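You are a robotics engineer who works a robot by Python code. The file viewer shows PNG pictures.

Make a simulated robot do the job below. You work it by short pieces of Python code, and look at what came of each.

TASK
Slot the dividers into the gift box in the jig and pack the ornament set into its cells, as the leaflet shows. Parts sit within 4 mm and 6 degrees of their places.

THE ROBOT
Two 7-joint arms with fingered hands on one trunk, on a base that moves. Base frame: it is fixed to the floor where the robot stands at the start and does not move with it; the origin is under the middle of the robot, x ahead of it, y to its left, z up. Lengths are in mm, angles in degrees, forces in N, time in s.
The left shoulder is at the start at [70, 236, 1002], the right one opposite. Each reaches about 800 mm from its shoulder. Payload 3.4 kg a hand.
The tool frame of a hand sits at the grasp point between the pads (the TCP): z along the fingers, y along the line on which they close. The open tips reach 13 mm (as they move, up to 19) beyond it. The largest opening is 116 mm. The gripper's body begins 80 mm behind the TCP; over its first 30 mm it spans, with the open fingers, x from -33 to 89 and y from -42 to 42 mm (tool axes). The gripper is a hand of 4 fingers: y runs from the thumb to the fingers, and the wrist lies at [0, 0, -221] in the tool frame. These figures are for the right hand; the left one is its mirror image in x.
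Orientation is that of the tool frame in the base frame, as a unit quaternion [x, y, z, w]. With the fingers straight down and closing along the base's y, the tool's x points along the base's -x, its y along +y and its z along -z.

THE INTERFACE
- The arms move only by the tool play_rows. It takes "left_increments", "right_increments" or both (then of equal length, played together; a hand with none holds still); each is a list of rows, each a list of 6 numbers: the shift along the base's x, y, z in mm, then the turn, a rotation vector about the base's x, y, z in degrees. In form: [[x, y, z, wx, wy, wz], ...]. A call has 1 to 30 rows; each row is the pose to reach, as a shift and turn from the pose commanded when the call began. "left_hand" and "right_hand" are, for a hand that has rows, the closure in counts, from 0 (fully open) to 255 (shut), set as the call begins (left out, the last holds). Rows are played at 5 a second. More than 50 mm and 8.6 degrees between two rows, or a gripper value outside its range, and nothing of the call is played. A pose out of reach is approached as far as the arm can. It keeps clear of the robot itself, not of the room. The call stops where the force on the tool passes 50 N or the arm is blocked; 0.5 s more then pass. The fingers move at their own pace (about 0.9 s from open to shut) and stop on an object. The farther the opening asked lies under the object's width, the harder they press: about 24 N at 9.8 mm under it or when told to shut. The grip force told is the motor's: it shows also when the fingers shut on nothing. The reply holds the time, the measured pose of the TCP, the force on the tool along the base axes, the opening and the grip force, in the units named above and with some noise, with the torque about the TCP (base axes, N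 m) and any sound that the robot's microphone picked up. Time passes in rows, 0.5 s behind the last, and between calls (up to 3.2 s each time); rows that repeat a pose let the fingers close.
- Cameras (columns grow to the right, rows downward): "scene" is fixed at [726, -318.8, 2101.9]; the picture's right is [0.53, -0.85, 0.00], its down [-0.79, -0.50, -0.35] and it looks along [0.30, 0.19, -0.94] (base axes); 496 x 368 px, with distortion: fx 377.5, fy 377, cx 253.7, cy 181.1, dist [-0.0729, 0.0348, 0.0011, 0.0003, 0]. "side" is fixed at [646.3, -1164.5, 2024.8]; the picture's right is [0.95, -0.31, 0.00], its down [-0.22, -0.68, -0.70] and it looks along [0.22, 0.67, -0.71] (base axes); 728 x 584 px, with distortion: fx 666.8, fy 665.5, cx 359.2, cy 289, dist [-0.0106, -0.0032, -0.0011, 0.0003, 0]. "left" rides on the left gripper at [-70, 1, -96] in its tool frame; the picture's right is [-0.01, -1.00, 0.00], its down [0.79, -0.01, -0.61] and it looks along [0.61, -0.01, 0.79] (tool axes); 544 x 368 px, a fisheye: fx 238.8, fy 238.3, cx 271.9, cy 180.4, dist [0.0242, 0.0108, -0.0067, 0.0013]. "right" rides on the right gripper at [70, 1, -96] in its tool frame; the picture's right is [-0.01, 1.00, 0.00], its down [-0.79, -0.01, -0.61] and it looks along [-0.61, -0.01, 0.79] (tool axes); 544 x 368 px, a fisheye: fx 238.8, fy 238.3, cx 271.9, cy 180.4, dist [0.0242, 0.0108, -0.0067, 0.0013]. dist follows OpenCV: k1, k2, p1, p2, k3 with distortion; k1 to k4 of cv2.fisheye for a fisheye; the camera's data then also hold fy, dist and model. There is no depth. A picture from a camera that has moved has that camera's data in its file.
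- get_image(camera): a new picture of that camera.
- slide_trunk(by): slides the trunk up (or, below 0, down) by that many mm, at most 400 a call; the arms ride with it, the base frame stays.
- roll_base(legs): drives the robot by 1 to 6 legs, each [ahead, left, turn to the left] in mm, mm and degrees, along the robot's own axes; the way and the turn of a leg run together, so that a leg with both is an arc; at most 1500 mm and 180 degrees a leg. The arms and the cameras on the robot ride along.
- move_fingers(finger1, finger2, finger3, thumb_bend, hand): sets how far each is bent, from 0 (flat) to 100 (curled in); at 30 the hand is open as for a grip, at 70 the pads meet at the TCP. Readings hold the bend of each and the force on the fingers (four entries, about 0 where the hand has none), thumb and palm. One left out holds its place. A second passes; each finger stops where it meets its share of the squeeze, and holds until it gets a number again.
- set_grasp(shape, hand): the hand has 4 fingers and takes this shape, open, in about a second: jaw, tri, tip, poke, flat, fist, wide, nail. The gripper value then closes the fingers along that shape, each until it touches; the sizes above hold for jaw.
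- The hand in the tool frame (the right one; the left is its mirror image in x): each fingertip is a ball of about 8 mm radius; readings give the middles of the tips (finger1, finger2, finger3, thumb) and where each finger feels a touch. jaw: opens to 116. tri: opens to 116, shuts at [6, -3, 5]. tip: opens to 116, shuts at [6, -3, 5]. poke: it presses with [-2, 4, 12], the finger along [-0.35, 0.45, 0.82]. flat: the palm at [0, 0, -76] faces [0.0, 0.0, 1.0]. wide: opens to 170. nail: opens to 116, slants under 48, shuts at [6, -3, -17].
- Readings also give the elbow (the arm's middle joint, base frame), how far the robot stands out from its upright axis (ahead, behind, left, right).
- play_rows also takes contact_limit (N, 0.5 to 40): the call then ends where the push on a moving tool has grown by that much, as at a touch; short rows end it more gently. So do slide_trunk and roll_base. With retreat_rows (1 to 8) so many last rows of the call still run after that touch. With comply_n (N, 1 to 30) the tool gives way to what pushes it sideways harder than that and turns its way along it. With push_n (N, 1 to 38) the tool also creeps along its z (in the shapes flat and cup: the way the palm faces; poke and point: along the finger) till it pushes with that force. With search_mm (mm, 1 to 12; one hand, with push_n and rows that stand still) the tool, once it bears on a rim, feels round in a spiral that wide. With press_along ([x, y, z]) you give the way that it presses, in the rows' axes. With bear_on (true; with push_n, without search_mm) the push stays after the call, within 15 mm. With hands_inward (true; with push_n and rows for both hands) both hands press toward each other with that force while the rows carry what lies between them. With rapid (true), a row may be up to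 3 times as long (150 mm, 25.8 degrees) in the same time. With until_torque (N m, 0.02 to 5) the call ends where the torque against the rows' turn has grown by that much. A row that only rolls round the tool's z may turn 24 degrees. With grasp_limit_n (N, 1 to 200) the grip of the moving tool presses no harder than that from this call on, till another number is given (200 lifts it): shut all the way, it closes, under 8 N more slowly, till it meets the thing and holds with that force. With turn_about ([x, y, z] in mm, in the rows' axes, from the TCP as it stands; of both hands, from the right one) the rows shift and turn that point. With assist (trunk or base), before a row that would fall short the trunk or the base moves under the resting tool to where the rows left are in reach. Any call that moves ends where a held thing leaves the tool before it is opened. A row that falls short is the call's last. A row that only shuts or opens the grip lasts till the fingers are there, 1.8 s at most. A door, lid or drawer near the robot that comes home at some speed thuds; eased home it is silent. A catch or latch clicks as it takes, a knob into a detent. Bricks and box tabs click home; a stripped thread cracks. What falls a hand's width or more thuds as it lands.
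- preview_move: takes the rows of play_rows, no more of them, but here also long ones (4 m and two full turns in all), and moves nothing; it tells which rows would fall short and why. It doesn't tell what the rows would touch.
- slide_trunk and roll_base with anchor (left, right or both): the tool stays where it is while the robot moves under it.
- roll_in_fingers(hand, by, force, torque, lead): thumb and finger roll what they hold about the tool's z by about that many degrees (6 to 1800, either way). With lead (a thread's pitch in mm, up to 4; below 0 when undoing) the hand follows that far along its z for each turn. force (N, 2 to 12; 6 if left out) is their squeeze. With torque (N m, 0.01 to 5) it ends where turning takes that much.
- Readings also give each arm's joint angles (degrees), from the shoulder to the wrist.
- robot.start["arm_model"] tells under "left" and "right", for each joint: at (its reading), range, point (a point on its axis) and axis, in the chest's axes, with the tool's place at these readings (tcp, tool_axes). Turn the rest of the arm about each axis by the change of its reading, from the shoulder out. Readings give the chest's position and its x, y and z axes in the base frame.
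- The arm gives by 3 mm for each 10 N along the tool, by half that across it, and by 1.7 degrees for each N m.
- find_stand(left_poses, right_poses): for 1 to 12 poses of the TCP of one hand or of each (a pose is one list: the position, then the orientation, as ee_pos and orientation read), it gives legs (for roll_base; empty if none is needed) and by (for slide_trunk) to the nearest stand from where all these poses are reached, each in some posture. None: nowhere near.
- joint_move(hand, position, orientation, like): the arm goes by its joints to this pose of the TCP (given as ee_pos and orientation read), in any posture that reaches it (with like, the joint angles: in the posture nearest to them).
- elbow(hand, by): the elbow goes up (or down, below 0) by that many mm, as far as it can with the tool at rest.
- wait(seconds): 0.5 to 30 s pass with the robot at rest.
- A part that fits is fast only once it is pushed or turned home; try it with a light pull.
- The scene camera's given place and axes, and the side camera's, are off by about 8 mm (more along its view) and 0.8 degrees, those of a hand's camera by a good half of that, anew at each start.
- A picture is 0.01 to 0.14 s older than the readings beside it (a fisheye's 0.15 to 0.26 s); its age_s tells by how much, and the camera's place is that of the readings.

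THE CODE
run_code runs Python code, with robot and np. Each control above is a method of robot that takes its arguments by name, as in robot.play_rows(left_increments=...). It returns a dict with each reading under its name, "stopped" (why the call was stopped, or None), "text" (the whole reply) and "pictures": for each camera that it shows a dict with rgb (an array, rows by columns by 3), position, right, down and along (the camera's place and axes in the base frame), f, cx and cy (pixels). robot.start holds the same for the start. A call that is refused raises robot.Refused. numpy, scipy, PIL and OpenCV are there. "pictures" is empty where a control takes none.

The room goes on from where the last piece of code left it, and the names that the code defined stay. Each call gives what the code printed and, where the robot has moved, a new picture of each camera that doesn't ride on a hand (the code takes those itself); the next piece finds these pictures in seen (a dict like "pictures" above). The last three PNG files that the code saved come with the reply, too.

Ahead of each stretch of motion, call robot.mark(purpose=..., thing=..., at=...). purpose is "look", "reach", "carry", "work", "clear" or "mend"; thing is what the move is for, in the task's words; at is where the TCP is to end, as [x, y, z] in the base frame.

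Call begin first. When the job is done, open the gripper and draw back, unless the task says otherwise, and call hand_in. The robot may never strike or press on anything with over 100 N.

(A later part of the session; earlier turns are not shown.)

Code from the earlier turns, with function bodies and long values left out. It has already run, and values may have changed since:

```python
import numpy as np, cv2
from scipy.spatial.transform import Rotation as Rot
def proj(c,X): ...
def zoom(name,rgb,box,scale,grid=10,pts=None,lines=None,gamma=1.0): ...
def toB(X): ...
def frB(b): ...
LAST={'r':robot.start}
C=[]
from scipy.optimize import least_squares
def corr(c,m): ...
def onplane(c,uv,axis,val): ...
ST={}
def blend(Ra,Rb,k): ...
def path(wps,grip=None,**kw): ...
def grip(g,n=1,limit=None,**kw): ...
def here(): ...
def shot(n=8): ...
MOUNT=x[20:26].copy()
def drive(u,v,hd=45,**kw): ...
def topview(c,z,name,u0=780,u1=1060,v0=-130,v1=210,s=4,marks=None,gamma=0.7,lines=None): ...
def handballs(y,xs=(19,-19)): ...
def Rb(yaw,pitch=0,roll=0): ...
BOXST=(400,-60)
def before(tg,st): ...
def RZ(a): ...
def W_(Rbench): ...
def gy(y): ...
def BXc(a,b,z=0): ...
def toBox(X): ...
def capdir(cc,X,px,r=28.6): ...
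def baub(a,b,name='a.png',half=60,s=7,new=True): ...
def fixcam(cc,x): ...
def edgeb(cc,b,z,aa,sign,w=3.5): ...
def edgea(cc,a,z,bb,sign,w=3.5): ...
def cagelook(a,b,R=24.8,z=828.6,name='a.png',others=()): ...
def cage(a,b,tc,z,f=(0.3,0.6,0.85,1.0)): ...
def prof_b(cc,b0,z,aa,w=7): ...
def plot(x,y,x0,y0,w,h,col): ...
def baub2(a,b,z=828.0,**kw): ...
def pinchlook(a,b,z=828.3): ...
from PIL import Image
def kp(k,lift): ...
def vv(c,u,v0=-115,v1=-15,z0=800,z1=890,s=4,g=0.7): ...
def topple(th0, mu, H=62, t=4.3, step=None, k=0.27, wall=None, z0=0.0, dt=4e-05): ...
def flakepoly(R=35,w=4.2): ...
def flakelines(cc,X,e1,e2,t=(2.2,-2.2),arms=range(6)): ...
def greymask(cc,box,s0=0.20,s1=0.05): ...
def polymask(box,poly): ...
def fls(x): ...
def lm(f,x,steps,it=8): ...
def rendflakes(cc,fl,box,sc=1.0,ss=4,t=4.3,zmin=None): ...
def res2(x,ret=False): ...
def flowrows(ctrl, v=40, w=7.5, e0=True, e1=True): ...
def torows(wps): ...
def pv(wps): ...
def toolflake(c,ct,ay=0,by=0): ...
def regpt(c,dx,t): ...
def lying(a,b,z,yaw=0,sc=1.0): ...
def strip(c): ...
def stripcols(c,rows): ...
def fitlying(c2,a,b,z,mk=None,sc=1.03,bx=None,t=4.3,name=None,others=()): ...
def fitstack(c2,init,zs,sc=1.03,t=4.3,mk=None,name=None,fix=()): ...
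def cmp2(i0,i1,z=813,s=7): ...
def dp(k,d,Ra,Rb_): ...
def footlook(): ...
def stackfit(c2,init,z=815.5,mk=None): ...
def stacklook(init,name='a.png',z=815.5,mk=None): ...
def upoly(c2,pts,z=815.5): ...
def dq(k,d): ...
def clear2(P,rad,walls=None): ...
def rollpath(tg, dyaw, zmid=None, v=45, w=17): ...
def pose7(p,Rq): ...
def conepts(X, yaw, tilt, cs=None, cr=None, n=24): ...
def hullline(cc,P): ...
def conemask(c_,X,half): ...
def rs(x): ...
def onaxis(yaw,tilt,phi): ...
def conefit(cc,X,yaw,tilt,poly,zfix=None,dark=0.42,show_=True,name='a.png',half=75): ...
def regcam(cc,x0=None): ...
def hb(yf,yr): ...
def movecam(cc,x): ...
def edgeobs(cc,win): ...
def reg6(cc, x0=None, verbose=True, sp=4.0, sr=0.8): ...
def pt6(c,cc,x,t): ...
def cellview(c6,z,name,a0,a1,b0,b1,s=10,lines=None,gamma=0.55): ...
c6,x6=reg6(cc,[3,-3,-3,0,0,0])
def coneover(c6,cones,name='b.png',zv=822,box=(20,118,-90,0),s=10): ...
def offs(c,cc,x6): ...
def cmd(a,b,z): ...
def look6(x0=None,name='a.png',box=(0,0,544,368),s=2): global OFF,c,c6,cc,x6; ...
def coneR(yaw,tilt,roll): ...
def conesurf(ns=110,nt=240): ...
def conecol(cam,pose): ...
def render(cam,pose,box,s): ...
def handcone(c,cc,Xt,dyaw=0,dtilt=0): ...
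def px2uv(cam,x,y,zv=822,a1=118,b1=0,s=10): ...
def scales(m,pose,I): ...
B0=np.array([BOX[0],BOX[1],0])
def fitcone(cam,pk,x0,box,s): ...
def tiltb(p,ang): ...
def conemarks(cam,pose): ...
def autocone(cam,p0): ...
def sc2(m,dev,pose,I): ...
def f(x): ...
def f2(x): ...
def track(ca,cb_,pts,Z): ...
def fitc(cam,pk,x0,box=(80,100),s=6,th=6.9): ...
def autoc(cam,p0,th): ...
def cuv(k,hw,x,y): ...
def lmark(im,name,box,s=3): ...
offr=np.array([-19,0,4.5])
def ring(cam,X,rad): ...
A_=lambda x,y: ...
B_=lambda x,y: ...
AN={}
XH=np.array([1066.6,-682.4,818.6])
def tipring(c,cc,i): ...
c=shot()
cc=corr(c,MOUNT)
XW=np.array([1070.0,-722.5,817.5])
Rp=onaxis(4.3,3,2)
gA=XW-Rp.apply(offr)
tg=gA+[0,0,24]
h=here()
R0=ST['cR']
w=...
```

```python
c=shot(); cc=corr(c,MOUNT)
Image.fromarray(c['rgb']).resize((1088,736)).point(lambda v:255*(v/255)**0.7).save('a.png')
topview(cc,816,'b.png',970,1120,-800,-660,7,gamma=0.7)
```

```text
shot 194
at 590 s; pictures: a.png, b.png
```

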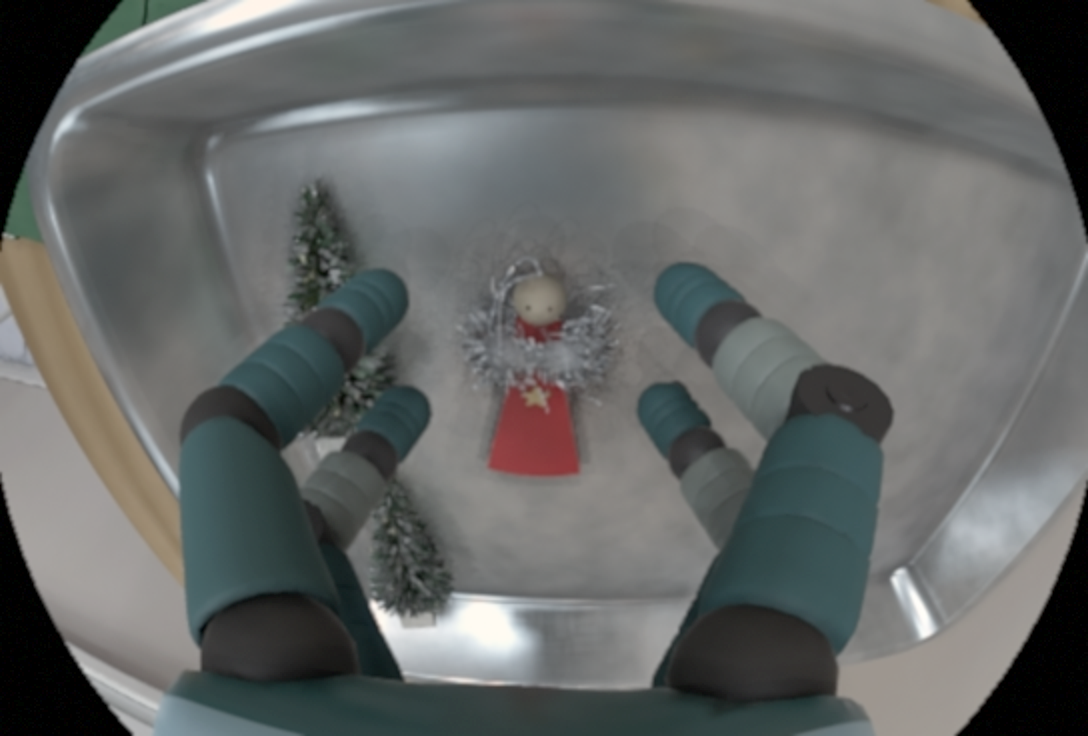

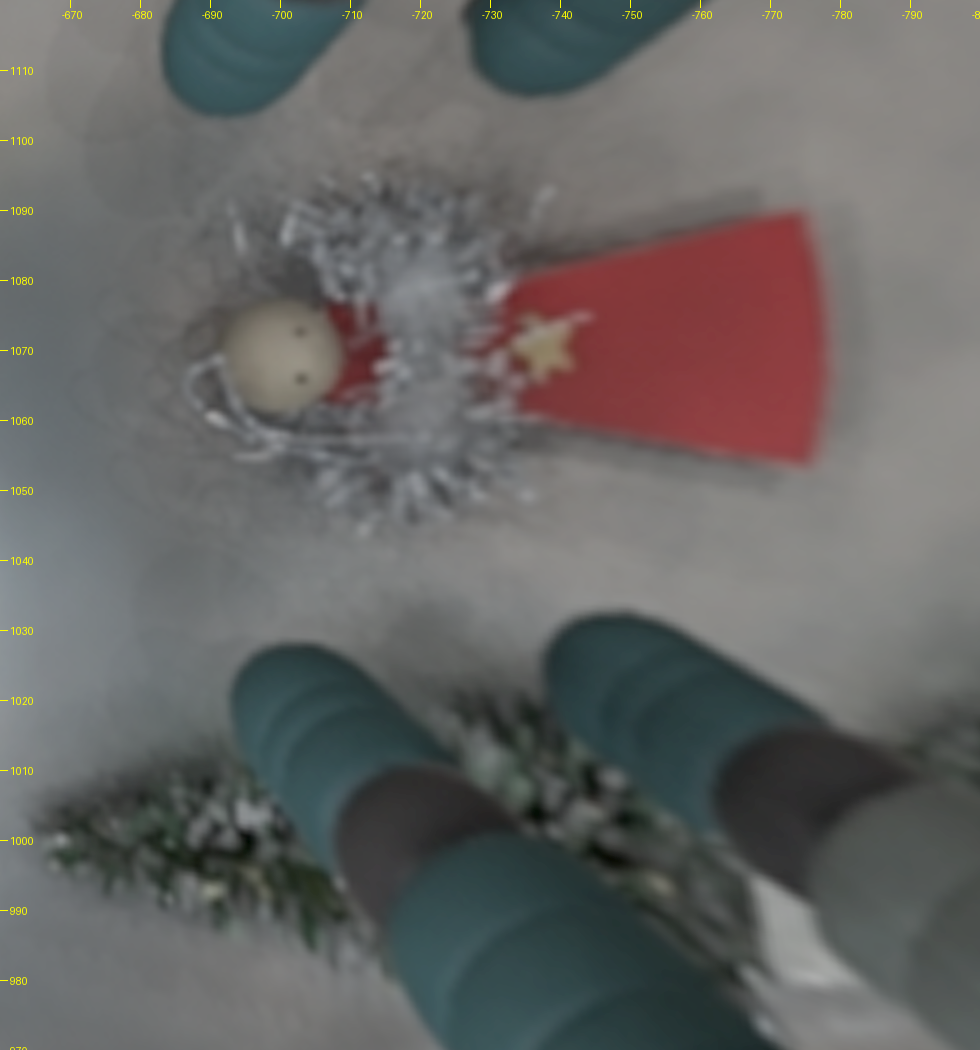

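```python
def treeclear(P,rad,tip,base,R_=22.5):
    ax=np.array(base,float)-tip; L=np.linalg.norm(ax); ax/=L; t=np.linspace(0,L,60); d=P-np.array(tip); s_=d@ax; rr=np.linalg.norm(d-s_[:,None]*ax,axis=1)
    return float((np.hypot(s_[:,None]-t,np.maximum(rr[:,None]-(2+(R_-2)*t/L),0)).min(1)-rad).min())
XW=np.array([1069.9,-722.5,817.5]); Rp=onaxis(1.8,3,2); gA=XW-Rp.apply(offr)
for y in (37,35,33,30):
    H=handballs(y); print(y,round(treeclear(Rp.apply(H[:,:3])+gA,H[:,3],[999.7,-665,810],[1006,-745,828]),1))
h=here(); R0=ST['cR']
r=path([(h+(gA-h)*k,blend(R0,W_(Rp),min(1,2*k))) for k in (0.12,0.35,0.62,0.85,0.96,1.0)],grip=gy(35))
```

```text
37 -2.1
35 -1.4
33 -0.8
30 0.0
t 591.5 stop None | est [1068.9 -704.4  822.9] [-88.12, -2.26, 2.97] meas [1068.6 -704.7  822.9] F [0.1 0.2 0.6] M [-0.01, 0.0, 0.02] gap 54.1 grip 0.0 ff [0.0, 0.1, 0.0, 0.0, 0.1, 0.0]
   tips [[19.1, 35.1, 4.8], [-18.9, 34.9, 5.2], [-19.2, -35.1, 4.1], [18.4, -34.4, 4.3]] q [27.0, 113.3, -63.0, 106.6, 108.3, -52.8, 35.2] chest 1139.7 base [ 485.4 -537.1] 45.4
at 591 s; pictures: scene, side
```

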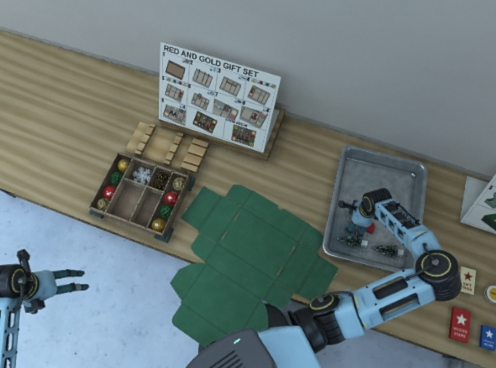

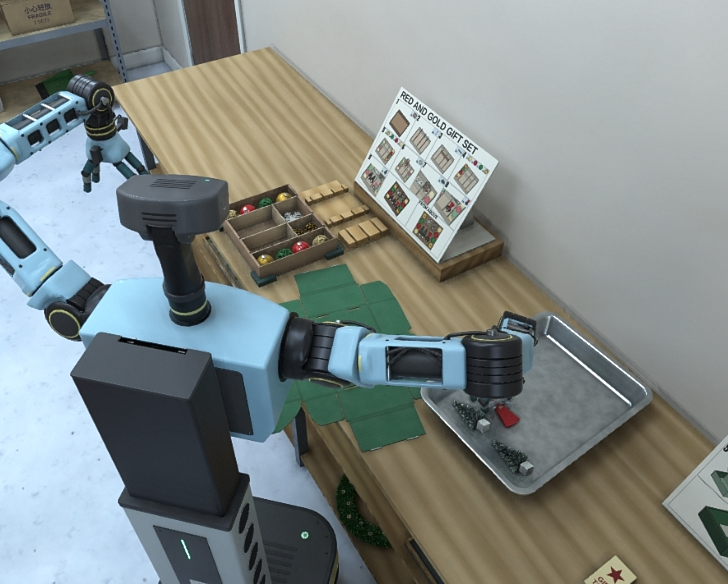

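```python
c=shot(); cc=corr(c,MOUNT)
zoom('a.png',c['rgb'],(170,120,370,290),5,grid=10,gamma=0.6,lines=[ring(cc,[1069.1,-698.7,818.6],8),ring(cc,XW,2),tipring(c,cc,1),tipring(c,cc,2)])
```

```text
shot 195
at 591 s; pictures: a.png
```

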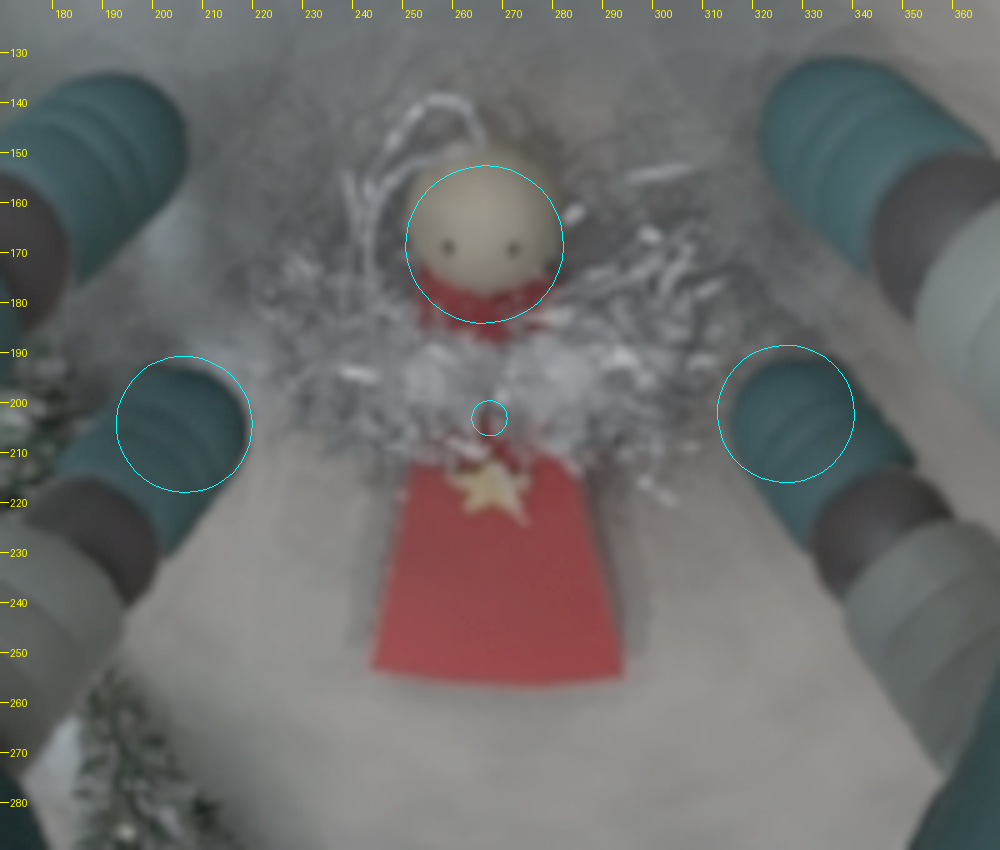

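```python
h=here(); R0=ST['cR']
r=path([(h+[0,0.2,-1.5],R0),(h+[0,0.3,-2.5],R0)],quiet=True); print(r['right_finger forces'],toB(ST['m']))
r=grip(gy(19),n=1,limit=7)
```

```text
[0.1, 0.6, 0.1, 0.0, 0.1, 0.1] [1069.5 -703.3  819.1]
t 597.4 stop None | est [1069.5 -703.3  819.5] [-88.11, -2.22, 2.93] meas [1069.6 -703.2  819.2] F [-0.5  0.1  0.4] M [-0.05, -0.02, 0.04] gap 34.6 grip 7.4 ff [0.0, 6.6, 5.8, 0.0, 0.1, 0.0]
   tips [[19.3, 17.0, 2.7], [-19.2, 29.0, 5.0], [-19.0, -28.2, 5.1], [18.0, -19.7, 3.6]] q [26.7, 112.7, -63.0, 106.3, 107.9, -52.6, 35.5] chest 1139.7 base [ 485.4 -537.1] 45.4
at 598 s; pictures: scene, side
```

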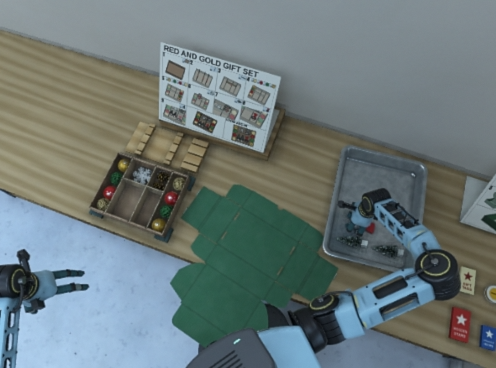

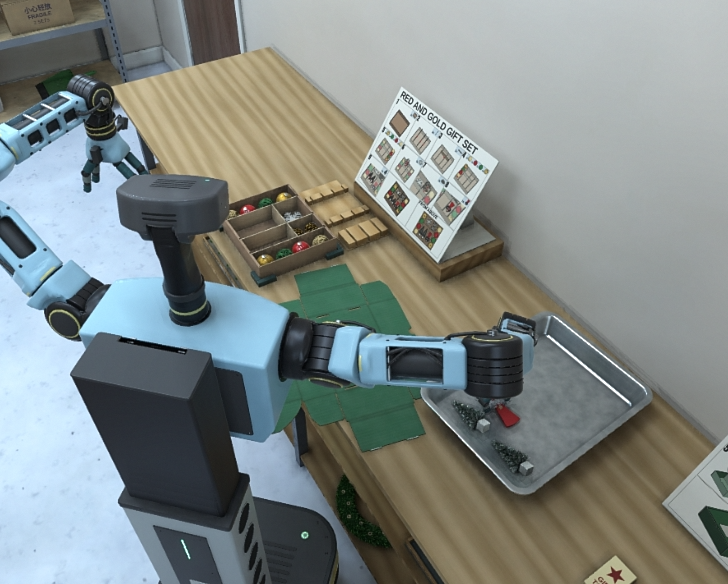

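```python
c=shot(); cc=corr(c,MOUNT)
zoom('a.png',c['rgb'],(170,120,370,290),5,grid=10,gamma=0.6,lines=[ring(cc,[1069.1,-698.7,818.6],8),ring(cc,XW,2),tipring(c,cc,1),tipring(c,cc,2)])
print({k:v for k,v in LAST['r'].items() if 'right' in k and ('touch' in k or 'feel' in k)})
```

```text
shot 196
{'right_touch': [None, [-18.6, 24.5, 6.3], [-18.5, -22.7, 5.2], None]}
at 602 s; pictures: a.png
```

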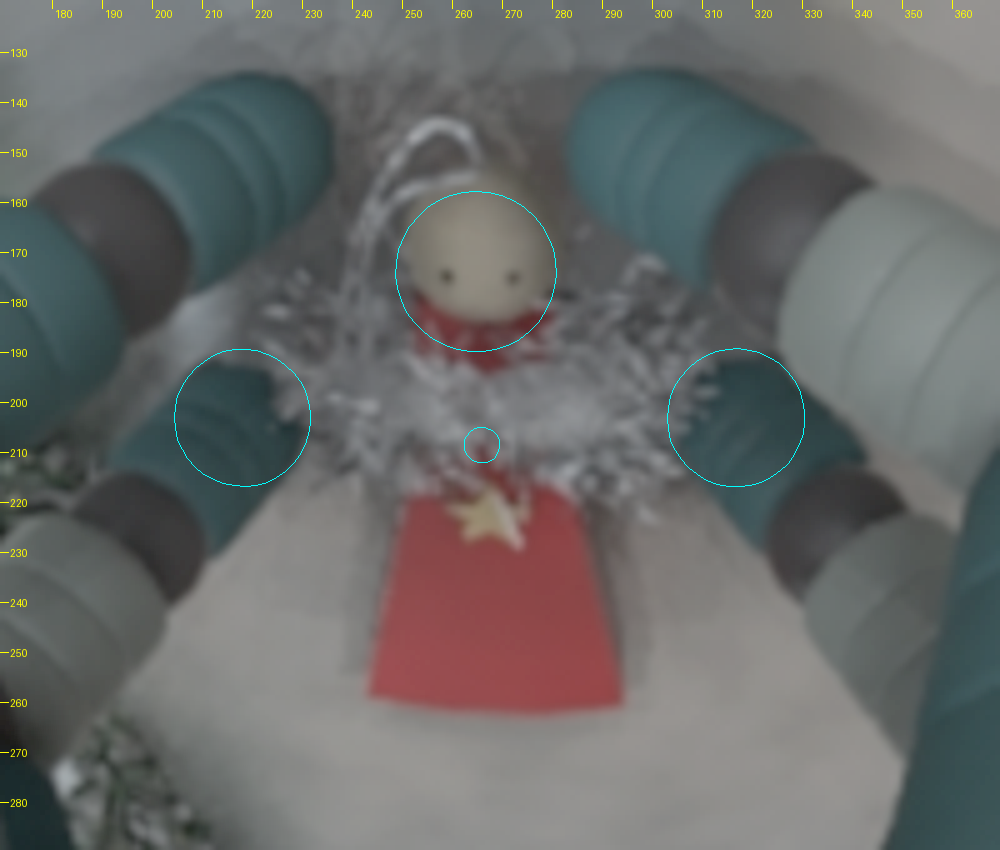

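```python
Rq=onaxis(90,3,0); 
robot.mark(purpose='carry',thing='angel',at=frB(BXc(-71,-47.8,868)).tolist())
h=here(); R0=ST['cR']; pre=before(BXc(-66,-47.8,922),BOXST); print(pre)
w=[(h+[0,0,3],R0),(h+[0,0,10],R0),(h+[0.5,0,24],R0),(h+[1,0,44],R0)]
n=13; ks=np.cumsum([0.35,0.75]+[1]*9+[0.7,0.3]); ks/=ks[-1]; zs=[66,84,96,102]+[pre[2]-h[2]]*9
w+=[(np.r_[h[:2]+(pre[:2]-h[:2])*k,h[2]+z],W_(onaxis(1.8+88.2*k,3,2-2*k))) for k,z in zip(ks,zs)]
pv(w); r=path(w)
if not r['stopped'] and np.linalg.norm(toB(ST['m'])-pre)<6 and min(r['right_finger forces'][1:3])>3:
    r=drive(*BOXST)
```

```text
[ 936.  -484.4  922. ]
17 every row is in reach
t 605.9 stop None | est [ 936.2 -484.8  922. ] [-0.06, -2.97, -0.06] meas [ 936.3 -485.1  922. ] F [-0.5  0.4 -0.9] M [0.02, -0.04, 0.01] gap 34.3 grip 7.2 ff [0.0, 5.8, 5.4, 0.0, 0.0, 0.1]
   tips [[19.3, 17.0, 2.7], [-19.2, 29.0, 5.0], [-19.0, -28.2, 5.1], [18.0, -19.7, 3.6]] q [32.0, 74.1, -27.4, 130.8, 86.2, -102.8, 4.2] chest 1140.8 base [ 485.4 -537.1] 45.4
t 624.1 stop None | est [849.9 -16.1 922.7] [-0.67, -3.05, -0.03] meas [849.9 -16.1 922.7] F [-0.8 -0.1 -0.5] M [-0.0, -0.02, -0.02] gap 34.3 grip 6.9 ff [0.0, 5.8, 5.4, 0.0, 0.0, 0.0]
   tips [[19.3, 17.0, 2.7], [-19.2, 29.0, 5.0], [-19.0, -28.2, 5.1], [18.0, -19.7, 3.6]] q [32.0, 74.1, -27.4, 130.8, 86.2, -102.7, 4.1] chest 1140.3 base [399.5 -61.9] 44.9
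at 625 s; pictures: scene, side
```

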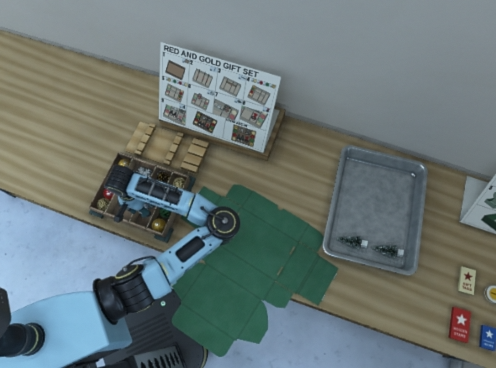

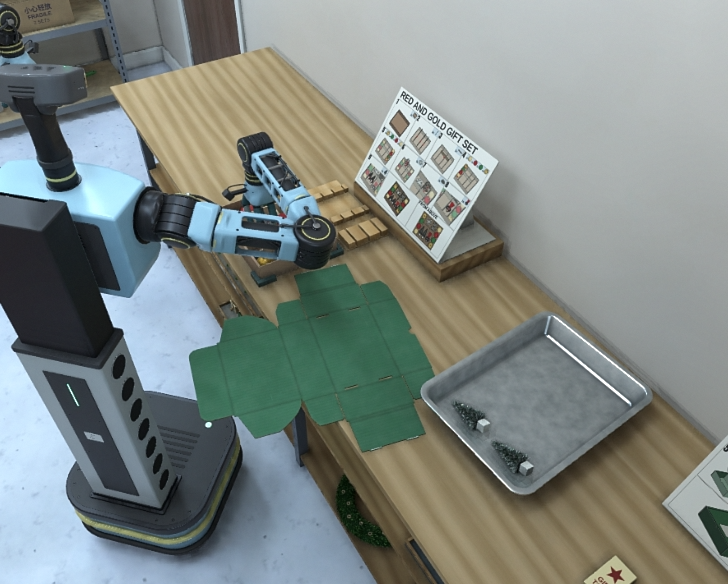

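```python
look6([1,0,-1,0,0,0])
zoom('b.png',c['rgb'],(170,120,370,290),5,grid=10,gamma=0.6,lines=[tipring(c,cc,1),tipring(c,cc,2)])
```

```text
shot 197
   reg6 [2.94, -1.14, -0.99, -0.29, 0.1, -0.02] {'a-108': (76, -0.3), 'a28': (13, 0.2), 'b-142': (18, 0.2), 'b-81': (19, -0.1), 'b-14': (39, 0.1), 'b81': (13, -0.3), 'b142': (3, 0.1)} rms 0.18
tcp [-63.9 -58.3 921.6] OFF [ 2.8 -1.7 -1.1]
tips [[-83.1, -41.1, 919.8], [-44.7, -29.5, 915.4], [-45.6, -86.7, 915.6], [-82.3, -77.8, 919.1]]
at 628 s; pictures: a.png, b.png
```

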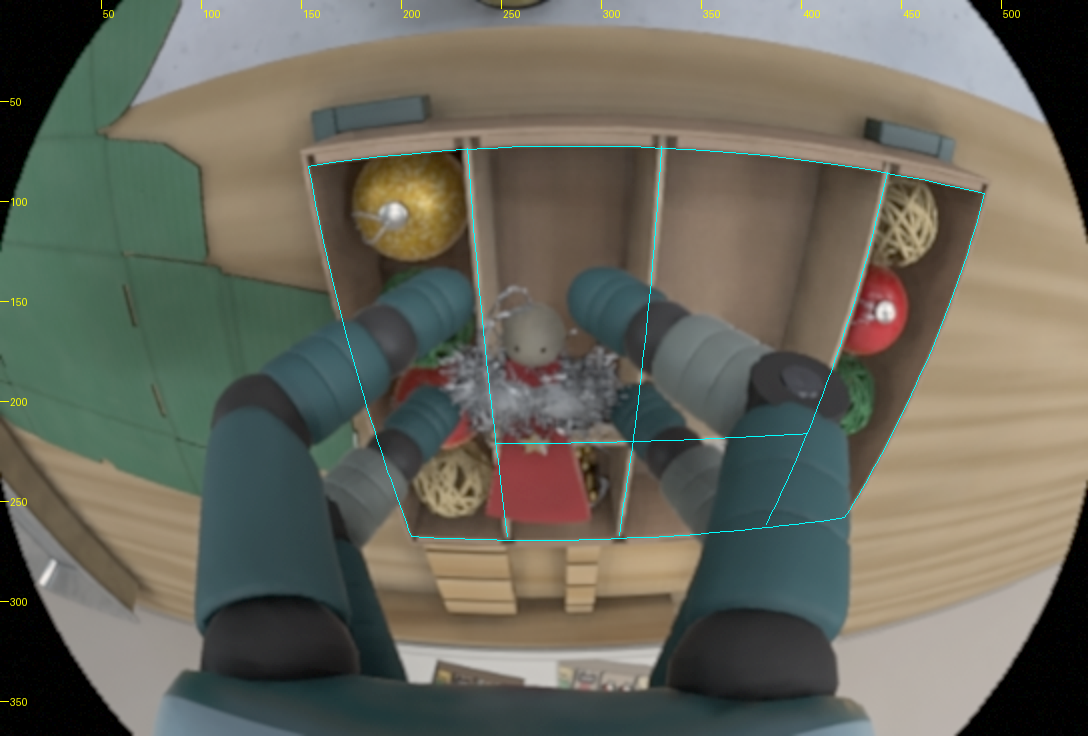

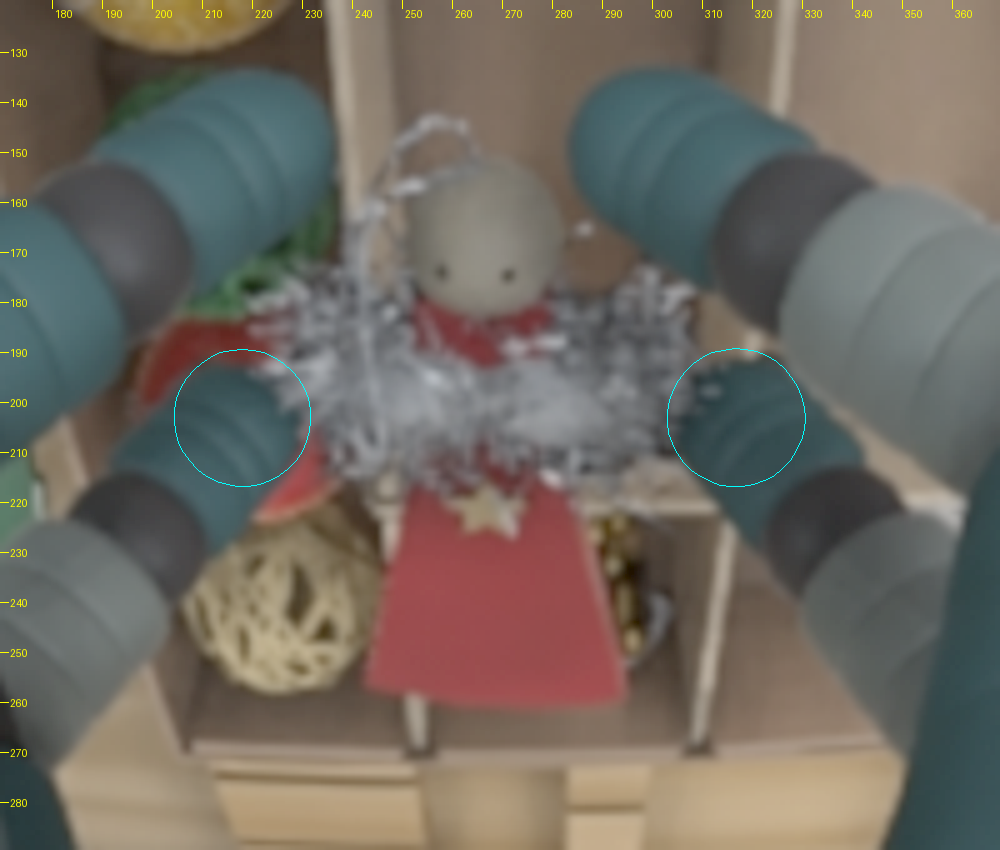

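```python
NM=['head','eyeL','eyeR','star','hemL','hemR','hemM']
def zp(box,s,pts): return np.array([[box[0]+x/s-.5,box[1]+y/s-.5] for x,y in pts])
OBS={190:zp((220,90),10,[(386,236),(342,257),(429,257),(411,660),(232,1030),(631,1026),(432,1052)]),
     191:zp((200,120),7,[(484,429),(449,472),(519,471),(494,716),(350,926),(648,924),(498,938)]),
     192:zp((200,150),7,[(470,385),(430,445),(511,445),(478,680),(328,873),(652,872),(490,886)]),
     195:zp((170,120),5,[(482,219),(447,247),(514,249),(491,490),(370,669),(625,680),(497,686)]),
     196:zp((170,120),5,[(481,246),(446,276),(514,278),(488,518),(367,698),(625,707),(496,712)]),
     197:zp((170,120),5,[(484,238),(441,272),(508,274),(487,516),(365,688),(627,699),(496,706)])}
def amodel(m):  # x toward the head, y to the picture's right, z up; origin in the head
    ex_,ey_,ez_,sx,sz,hx,hy,hz,mx=m
    return np.array([[0,0,0],[ex_,-ey_,ez_],[ex_,ey_,ez_],[sx,0,sz],[hx,-hy,hz],[hx,hy,hz],[mx,0,hz]])
def aworld(m,u,v,z,yaw):
    M=amodel(m); return RZ(yaw).apply(np.c_[M[:,1],M[:,0],M[:,2]])+[u,v,z]
CAMS={k:corr(C[k],MOUNT) for k in OBS}
def f(x):
    m=x[:9]; e=[]
    for j,k in enumerate((190,191,192,195,196)):
        P=aworld(m,*( (x[9],x[10],x[11],x[12]) if k<193 else (x[13],x[14],x[11],x[15]))); e.append((proj(movecam(CAMS[k],x[16+6*j:22+6*j]),frB(P))-OBS[k]).ravel()/0.4)
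    return np.r_[np.concatenate(e),(x[16:].reshape(-1,6)/[1,1,1,.2,.2,.2]).ravel(),(np.linalg.norm(m[:3])-8)/0.3]
s=least_squares(f,np.r_[[1,3,7.5,-37,0,-79,18.7,-5,-83],1066.6,-682.4,819,4.7,1069,-698,1.8,np.zeros(30)],loss='soft_l1'); print(s.x[:16].round(1),s.x[16:].reshape(-1,6).round(1),np.sqrt(np.mean(s.fun**2)))
print(np.sqrt(np.diag(np.linalg.inv(s.jac.T@s.jac)))[:16].round(1)); MA=s.x[:9].copy()
def inhand(k,uv,x0):
    ck=C[k]; cam=corr(ck,MOUNT); M=amodel(MA)*[1,1,-1]
    g=lambda x:np.r_[(proj(cam,ck['p']+ck['R'].apply(Rot.from_euler('ZYX',x[3:],degrees=True).apply(M)+x[:3]))-uv).ravel()/0.4,(x[4]+3)/2,(x[5])/3]
    s_=least_squares(g,x0); print(k,s_.x.round(1),np.sqrt(np.mean(s_.fun**2)).round(2)); return s_.x
xh=inhand(196,OBS[196],[7,0,0,0,0,0]); xh=inhand(197,OBS[197],[7,0,0,0,0,0])
def angelpts(xh): return Rot.from_euler('ZYX',xh[3:],degrees=True).apply(amodel(MA)*[1,1,-1])+xh[:3]
print([pt6(c,cc,x6,t).round(1).tolist() for t in angelpts(xh)])
```

```text
[   0.9    3.2    7.3  -37.2    0.1  -80.3   18.8   -5.   -82.8 1066.8 -682.9  818.4    4.8 1069.4 -695.9    1.7] [[-0.  -0.2 -0.1  0.  -0.   0.1]
 [-0.   0.5 -0.  -0.  -0.  -0.1]
 [ 0.1 -0.3 -0.4  0.  -0.  -0. ]
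 [ 0.4  0.4  0.6 -0.1  0.  -0. ]
 [-0.4 -0.4 -0.   0.1  0.   0. ]] 0.4625213893045961
[0.3 0.1 0.3 1.2 1.1 1.9 0.4 1.2 2.  0.7 2.  2.7 0.2 0.9 1.7 0.2]
196 [ 6.9  0.5  2.4  0.3 -3.5 -1.9] 0.5
197 [ 9.9  0.5 -0.8  0.3 -1.7 -3.1] 0.66
[[-73.8, -57.7, 922.9], [-74.5, -61.1, 930.1], [-74.4, -54.8, 930.4], [-36.5, -58.3, 922.1], [6.0, -77.6, 915.0], [6.7, -40.0, 916.8], [8.9, -58.9, 915.9]]
at 628 s; pictures: none, as the robot has not moved
```

```python
XHt=np.array([8.0,0.5,1.5]); Rq=onaxis(90.2,3,2.3); best=None
for z in np.arange(880,830,-0.5):
    cl=[clear2(Rq.apply(H[:,:3]-XHt)+[-78.2,-47.8,z],H[:,3]-0.7) for H in (hb(18.5,28.6),hb(34,34))]
    if np.min(cl)<0.8: break
    best=(z,np.min(cl,0).tolist())
print(best); ZR=best[0]
tg=cmd(*(np.array([-78.2,-47.8,ZR+7])-Rq.apply(XHt))); print(tg,here())
h=here(); R0=ST['cR']
w=[(h+(tg-h)*[min(1,1.25*k),min(1,1.25*k),k],blend(R0,W_(Rq),min(1,k*1.2))) for k in (0.1,0.32,0.58,0.8,0.94,1.0)]
r=path(w)
```

```text
(np.float64(868.0), [152.1, 12.8, 128.2, 49.6, 72.8, 1.2, 3.9, 72.3])
[843.7  -6.  877.2] [849.9 -16.1 922.7]
t 632.0 stop None | est [843.7  -5.6 876.9] [0.28, -2.99, -2.36] meas [843.8  -5.5 876.9] F [ 1.  -0.  -0.6] M [-0.02, 0.01, 0.01] gap 34.3 grip 7.2 ff [0.0, 5.8, 5.4, 0.0, 0.1, 0.0]
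   tips [[19.3, 17.0, 2.7], [-19.2, 29.0, 5.0], [-19.0, -28.2, 5.1], [18.0, -19.7, 3.6]] q [30.4, 68.2, -33.9, 128.6, 77.4, -102.3, 4.1] chest 1140.3 base [399.5 -61.9] 44.9
at 632 s; pictures: scene, side
```

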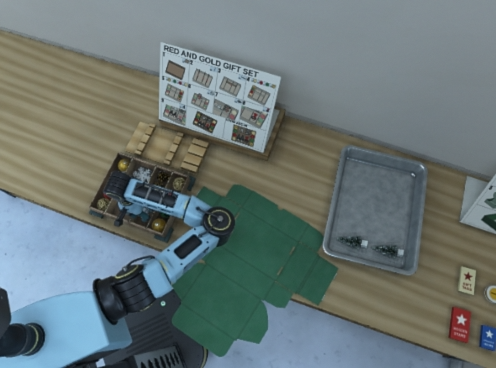

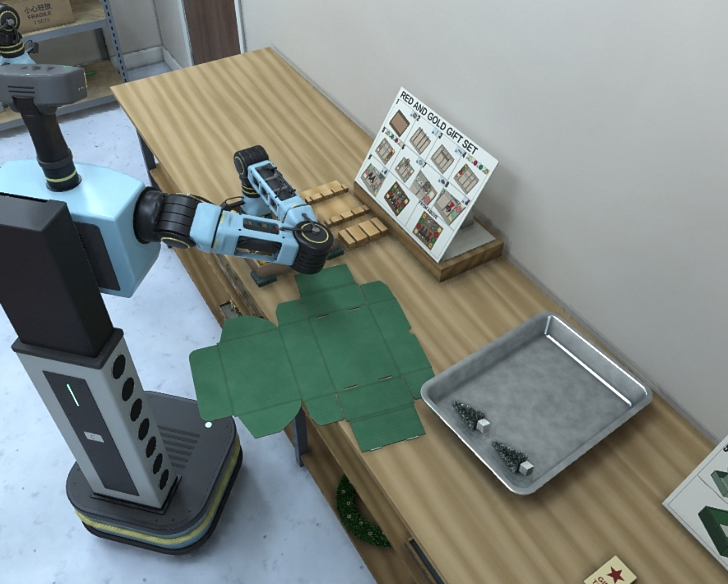

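```python
look6()
zoom('b.png',c['rgb'],(170,120,370,290),5,grid=10,gamma=0.6,lines=[ring(cc,toB(c['p']+c['R'].apply(XHt)),8)])
print([pt6(c,cc,x6,t).round(1).tolist() for t in angelpts(np.r_[XHt,0.3,-2.6,-2.5])])
```

```text
shot 198
   reg6 [3.21, -1.75, -0.79, -0.18, 0.28, 0.03] {'a-108': (75, -0.3), 'a28': (26, 0.2), 'b-142': (7, 0.3), 'b-81': (33, -0.1), 'b-14': (41, -0.0), 'b81': (13, -0.2), 'b142': (1, 0.1)} rms 0.19
tcp [-70.1 -48.2 875.8] OFF [ 2.7 -1.9 -1.2]
tips [[-89.6, -31.4, 873.5], [-51.4, -19.4, 868.5], [-51.3, -76.5, 870.9], [-88.2, -68.1, 874.1]]
[[-78.2, -47.8, 874.8], [-79.0, -50.9, 882.1], [-79.0, -44.6, 882.1], [-41.0, -47.8, 874.4], [2.0, -66.6, 868.9], [2.0, -29.0, 868.8], [4.5, -47.8, 868.8]]
at 636 s; pictures: a.png, b.png
```

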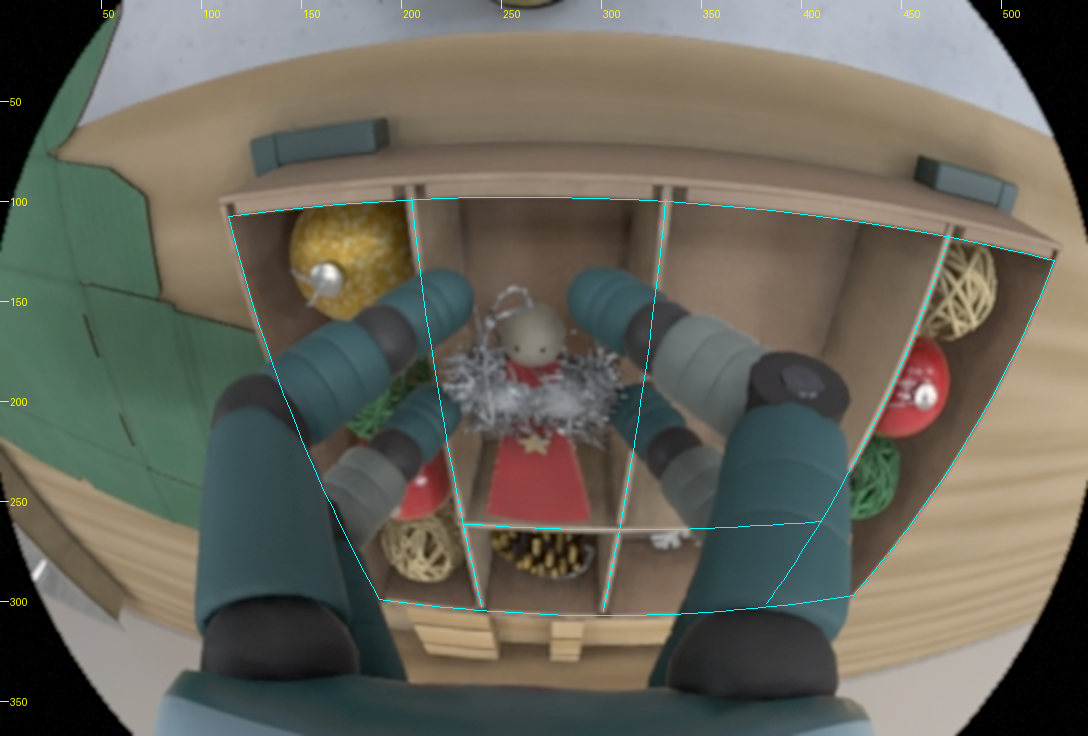

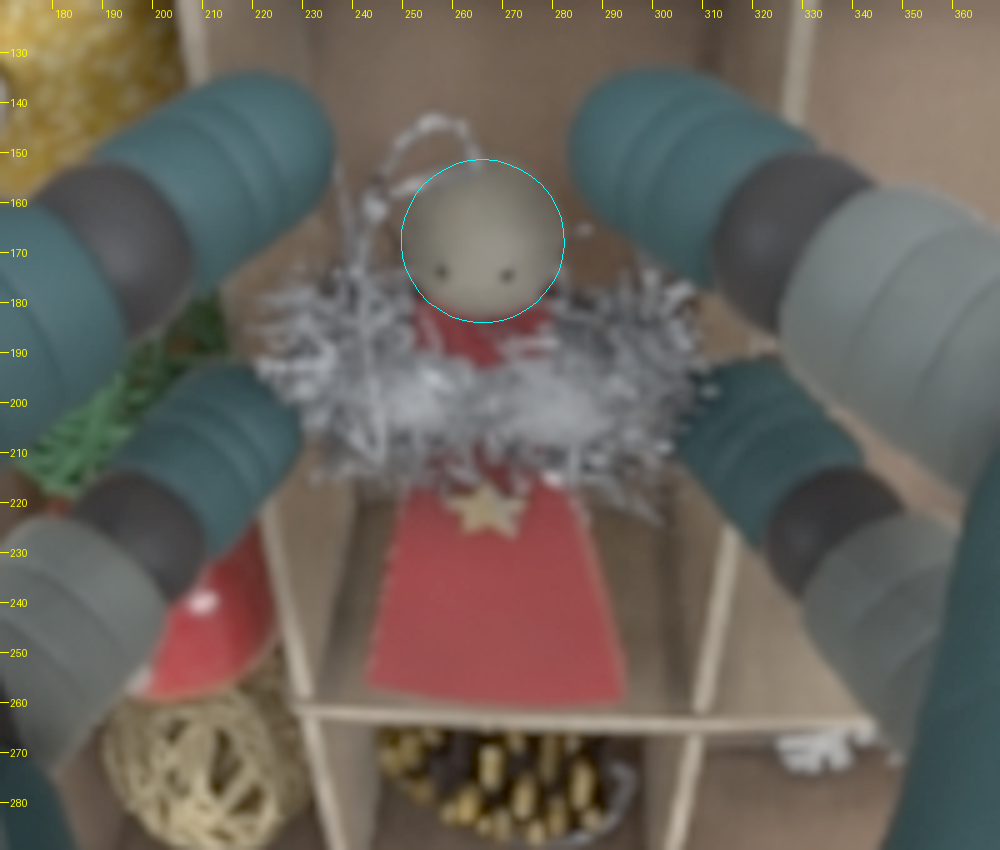

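```python
h=here(); R0=ST['cR']; tg=h+[0.2,0,-7.3]
r=path([(h+(tg-h)*k,R0) for k in (0.45,0.85,1.0)])
if not r['stopped'] and max(r['right_finger forces'])<8:
    robot.mark(purpose='clear',thing='angel',at=frB(tg+[18,0,28]).tolist())
    h=here(); R1=W_(Rb(0,0,0))
    w=[(h,R0)]*3+[(h+[0,0,4],R0),(h+[3,0,13],blend(R0,R1,0.3)),(h+[10,0,22],blend(R0,R1,0.65)),(h+[16,0,27],blend(R0,R1,0.9)),(h+[18,0,28],R1)]
    r=path(w,grip=gy(36))
```

```text
t 639.1 stop None | est [843.6  -5.7 870.1] [0.24, -3.01, -2.31] meas [843.4  -5.7 870.3] F [-0.5  0.4 -0.7] M [0.01, -0.0, 0.01] gap 34.3 grip 6.6 ff [0.0, 5.8, 5.4, 0.0, 0.1, 0.0]
   tips [[19.3, 17.0, 2.7], [-19.2, 29.0, 5.0], [-19.0, -28.2, 5.1], [18.0, -19.7, 3.6]] q [29.6, 68.3, -34.4, 128.4, 76.5, -101.3, 3.9] chest 1140.3 base [399.5 -61.9] 44.9
t 642.2 stop None | est [861.7  -6.8 897.4] [0.14, 0.01, -0.07] meas [861.7  -7.3 897.1] F [-0.5  0.  -0.4] M [0.02, 0.01, 0.01] gap 55.7 grip 0.1 ff [0.0, 0.1, 0.0, 0.1, 0.0, 0.1]
   tips [[19.1, 36.1, 5.7], [-18.7, 36.0, 5.6], [-19.4, -35.6, 3.9], [18.3, -36.3, 4.8]] q [31.0, 71.6, -30.9, 129.4, 78.5, -101.0, 2.4] chest 1140.3 base [399.5 -61.9] 44.9
at 642 s; pictures: scene, side
```

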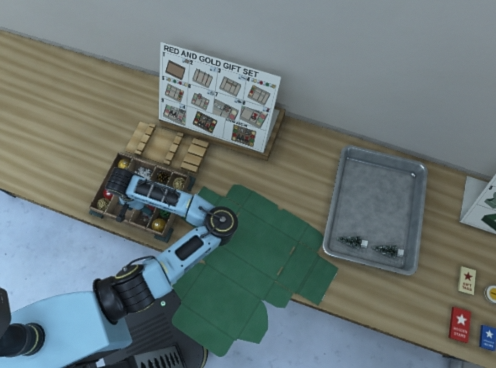

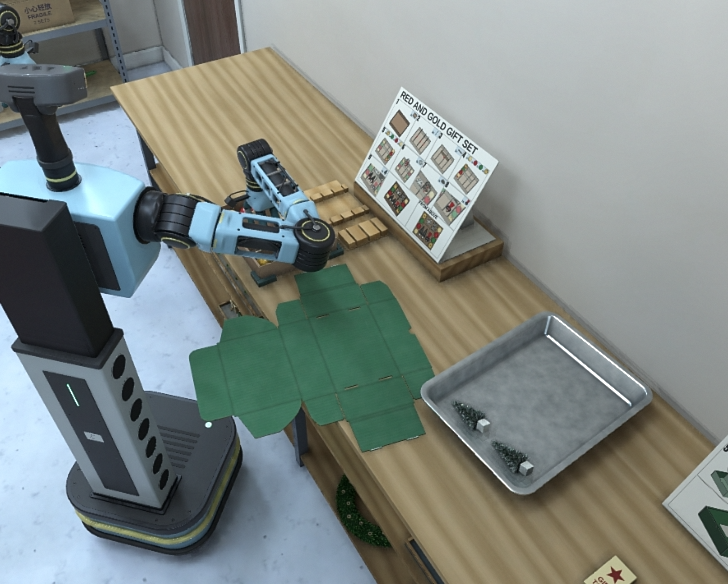

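```python
look6()
def angelover(cam,a,b,yaw,z=816.0,name='b.png',box=(-112,32,-88,-8),s=7,zv=812):
    P=aworld(MA,a,b,z,yaw); Q=toBox(onplane(cam,proj(cam,frB(P+B0)),2,zv))
    cellview(cam,zv,name,*box,s=s,lines=[Q[[4,6,5]],Q[[1,2]],Q[[0,3,6]],toBox(onplane(cam,ring(cam,P[0]+B0,7.7),2,zv))],gamma=0.65)
angelover(c6,-78.2,-47.8,90)
```

```text
shot 199
   reg6 [3.21, -1.33, -0.57, -0.37, 0.48, 0.1] {'a-108': (75, -0.5), 'a28': (31, 0.4), 'b-142': (11, 0.3), 'b-81': (45, -0.2), 'b-14': (60, 0.1), 'b81': (13, -0.3), 'b142': (2, 0.0)} rms 0.15
tcp [-52.5 -49.1 896.2] OFF [ 2.4 -2.4 -1.5]
tips [[-71.8, -13.2, 890.4], [-34.0, -13.1, 890.2], [-33.0, -84.7, 892.4], [-70.7, -85.5, 891.9]]
at 642 s; pictures: a.png, b.png
```

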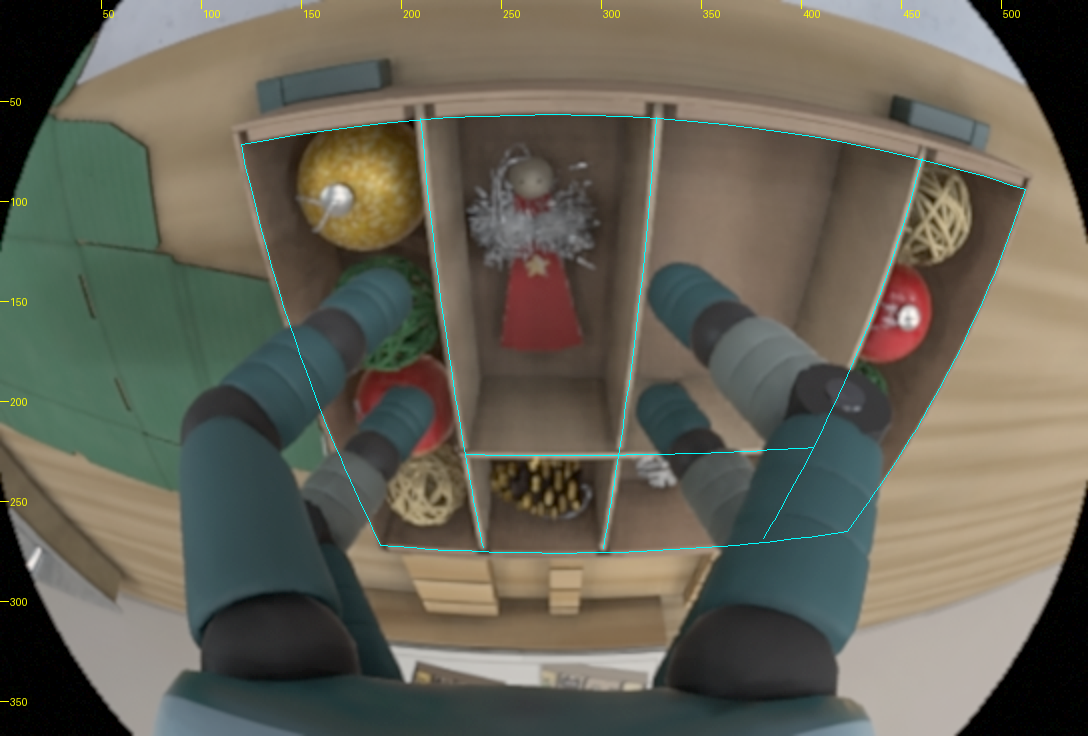

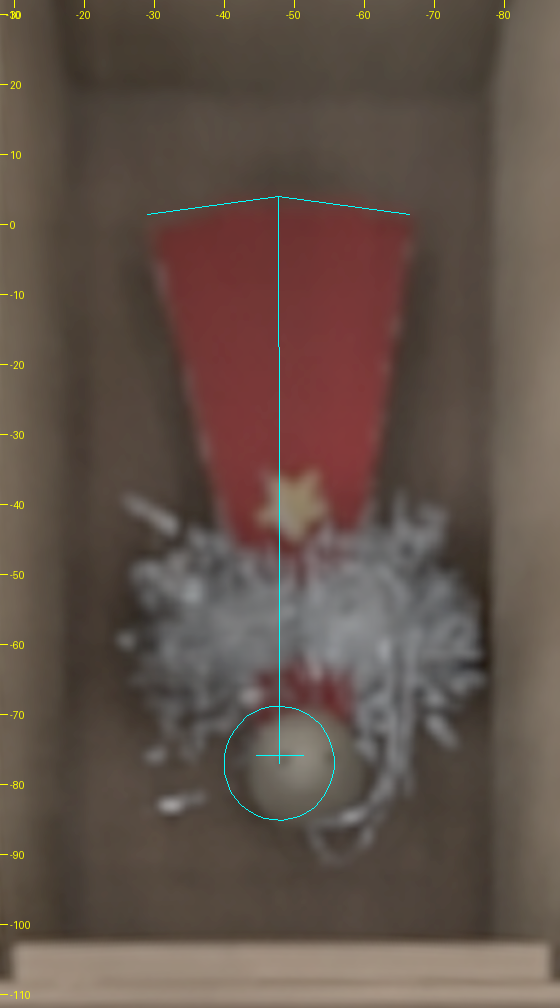

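```python
zoom('a.png',c['rgb'],(225,65,310,185),9,grid=10,gamma=0.6)
```

```text
at 642 s; pictures: a.png
```

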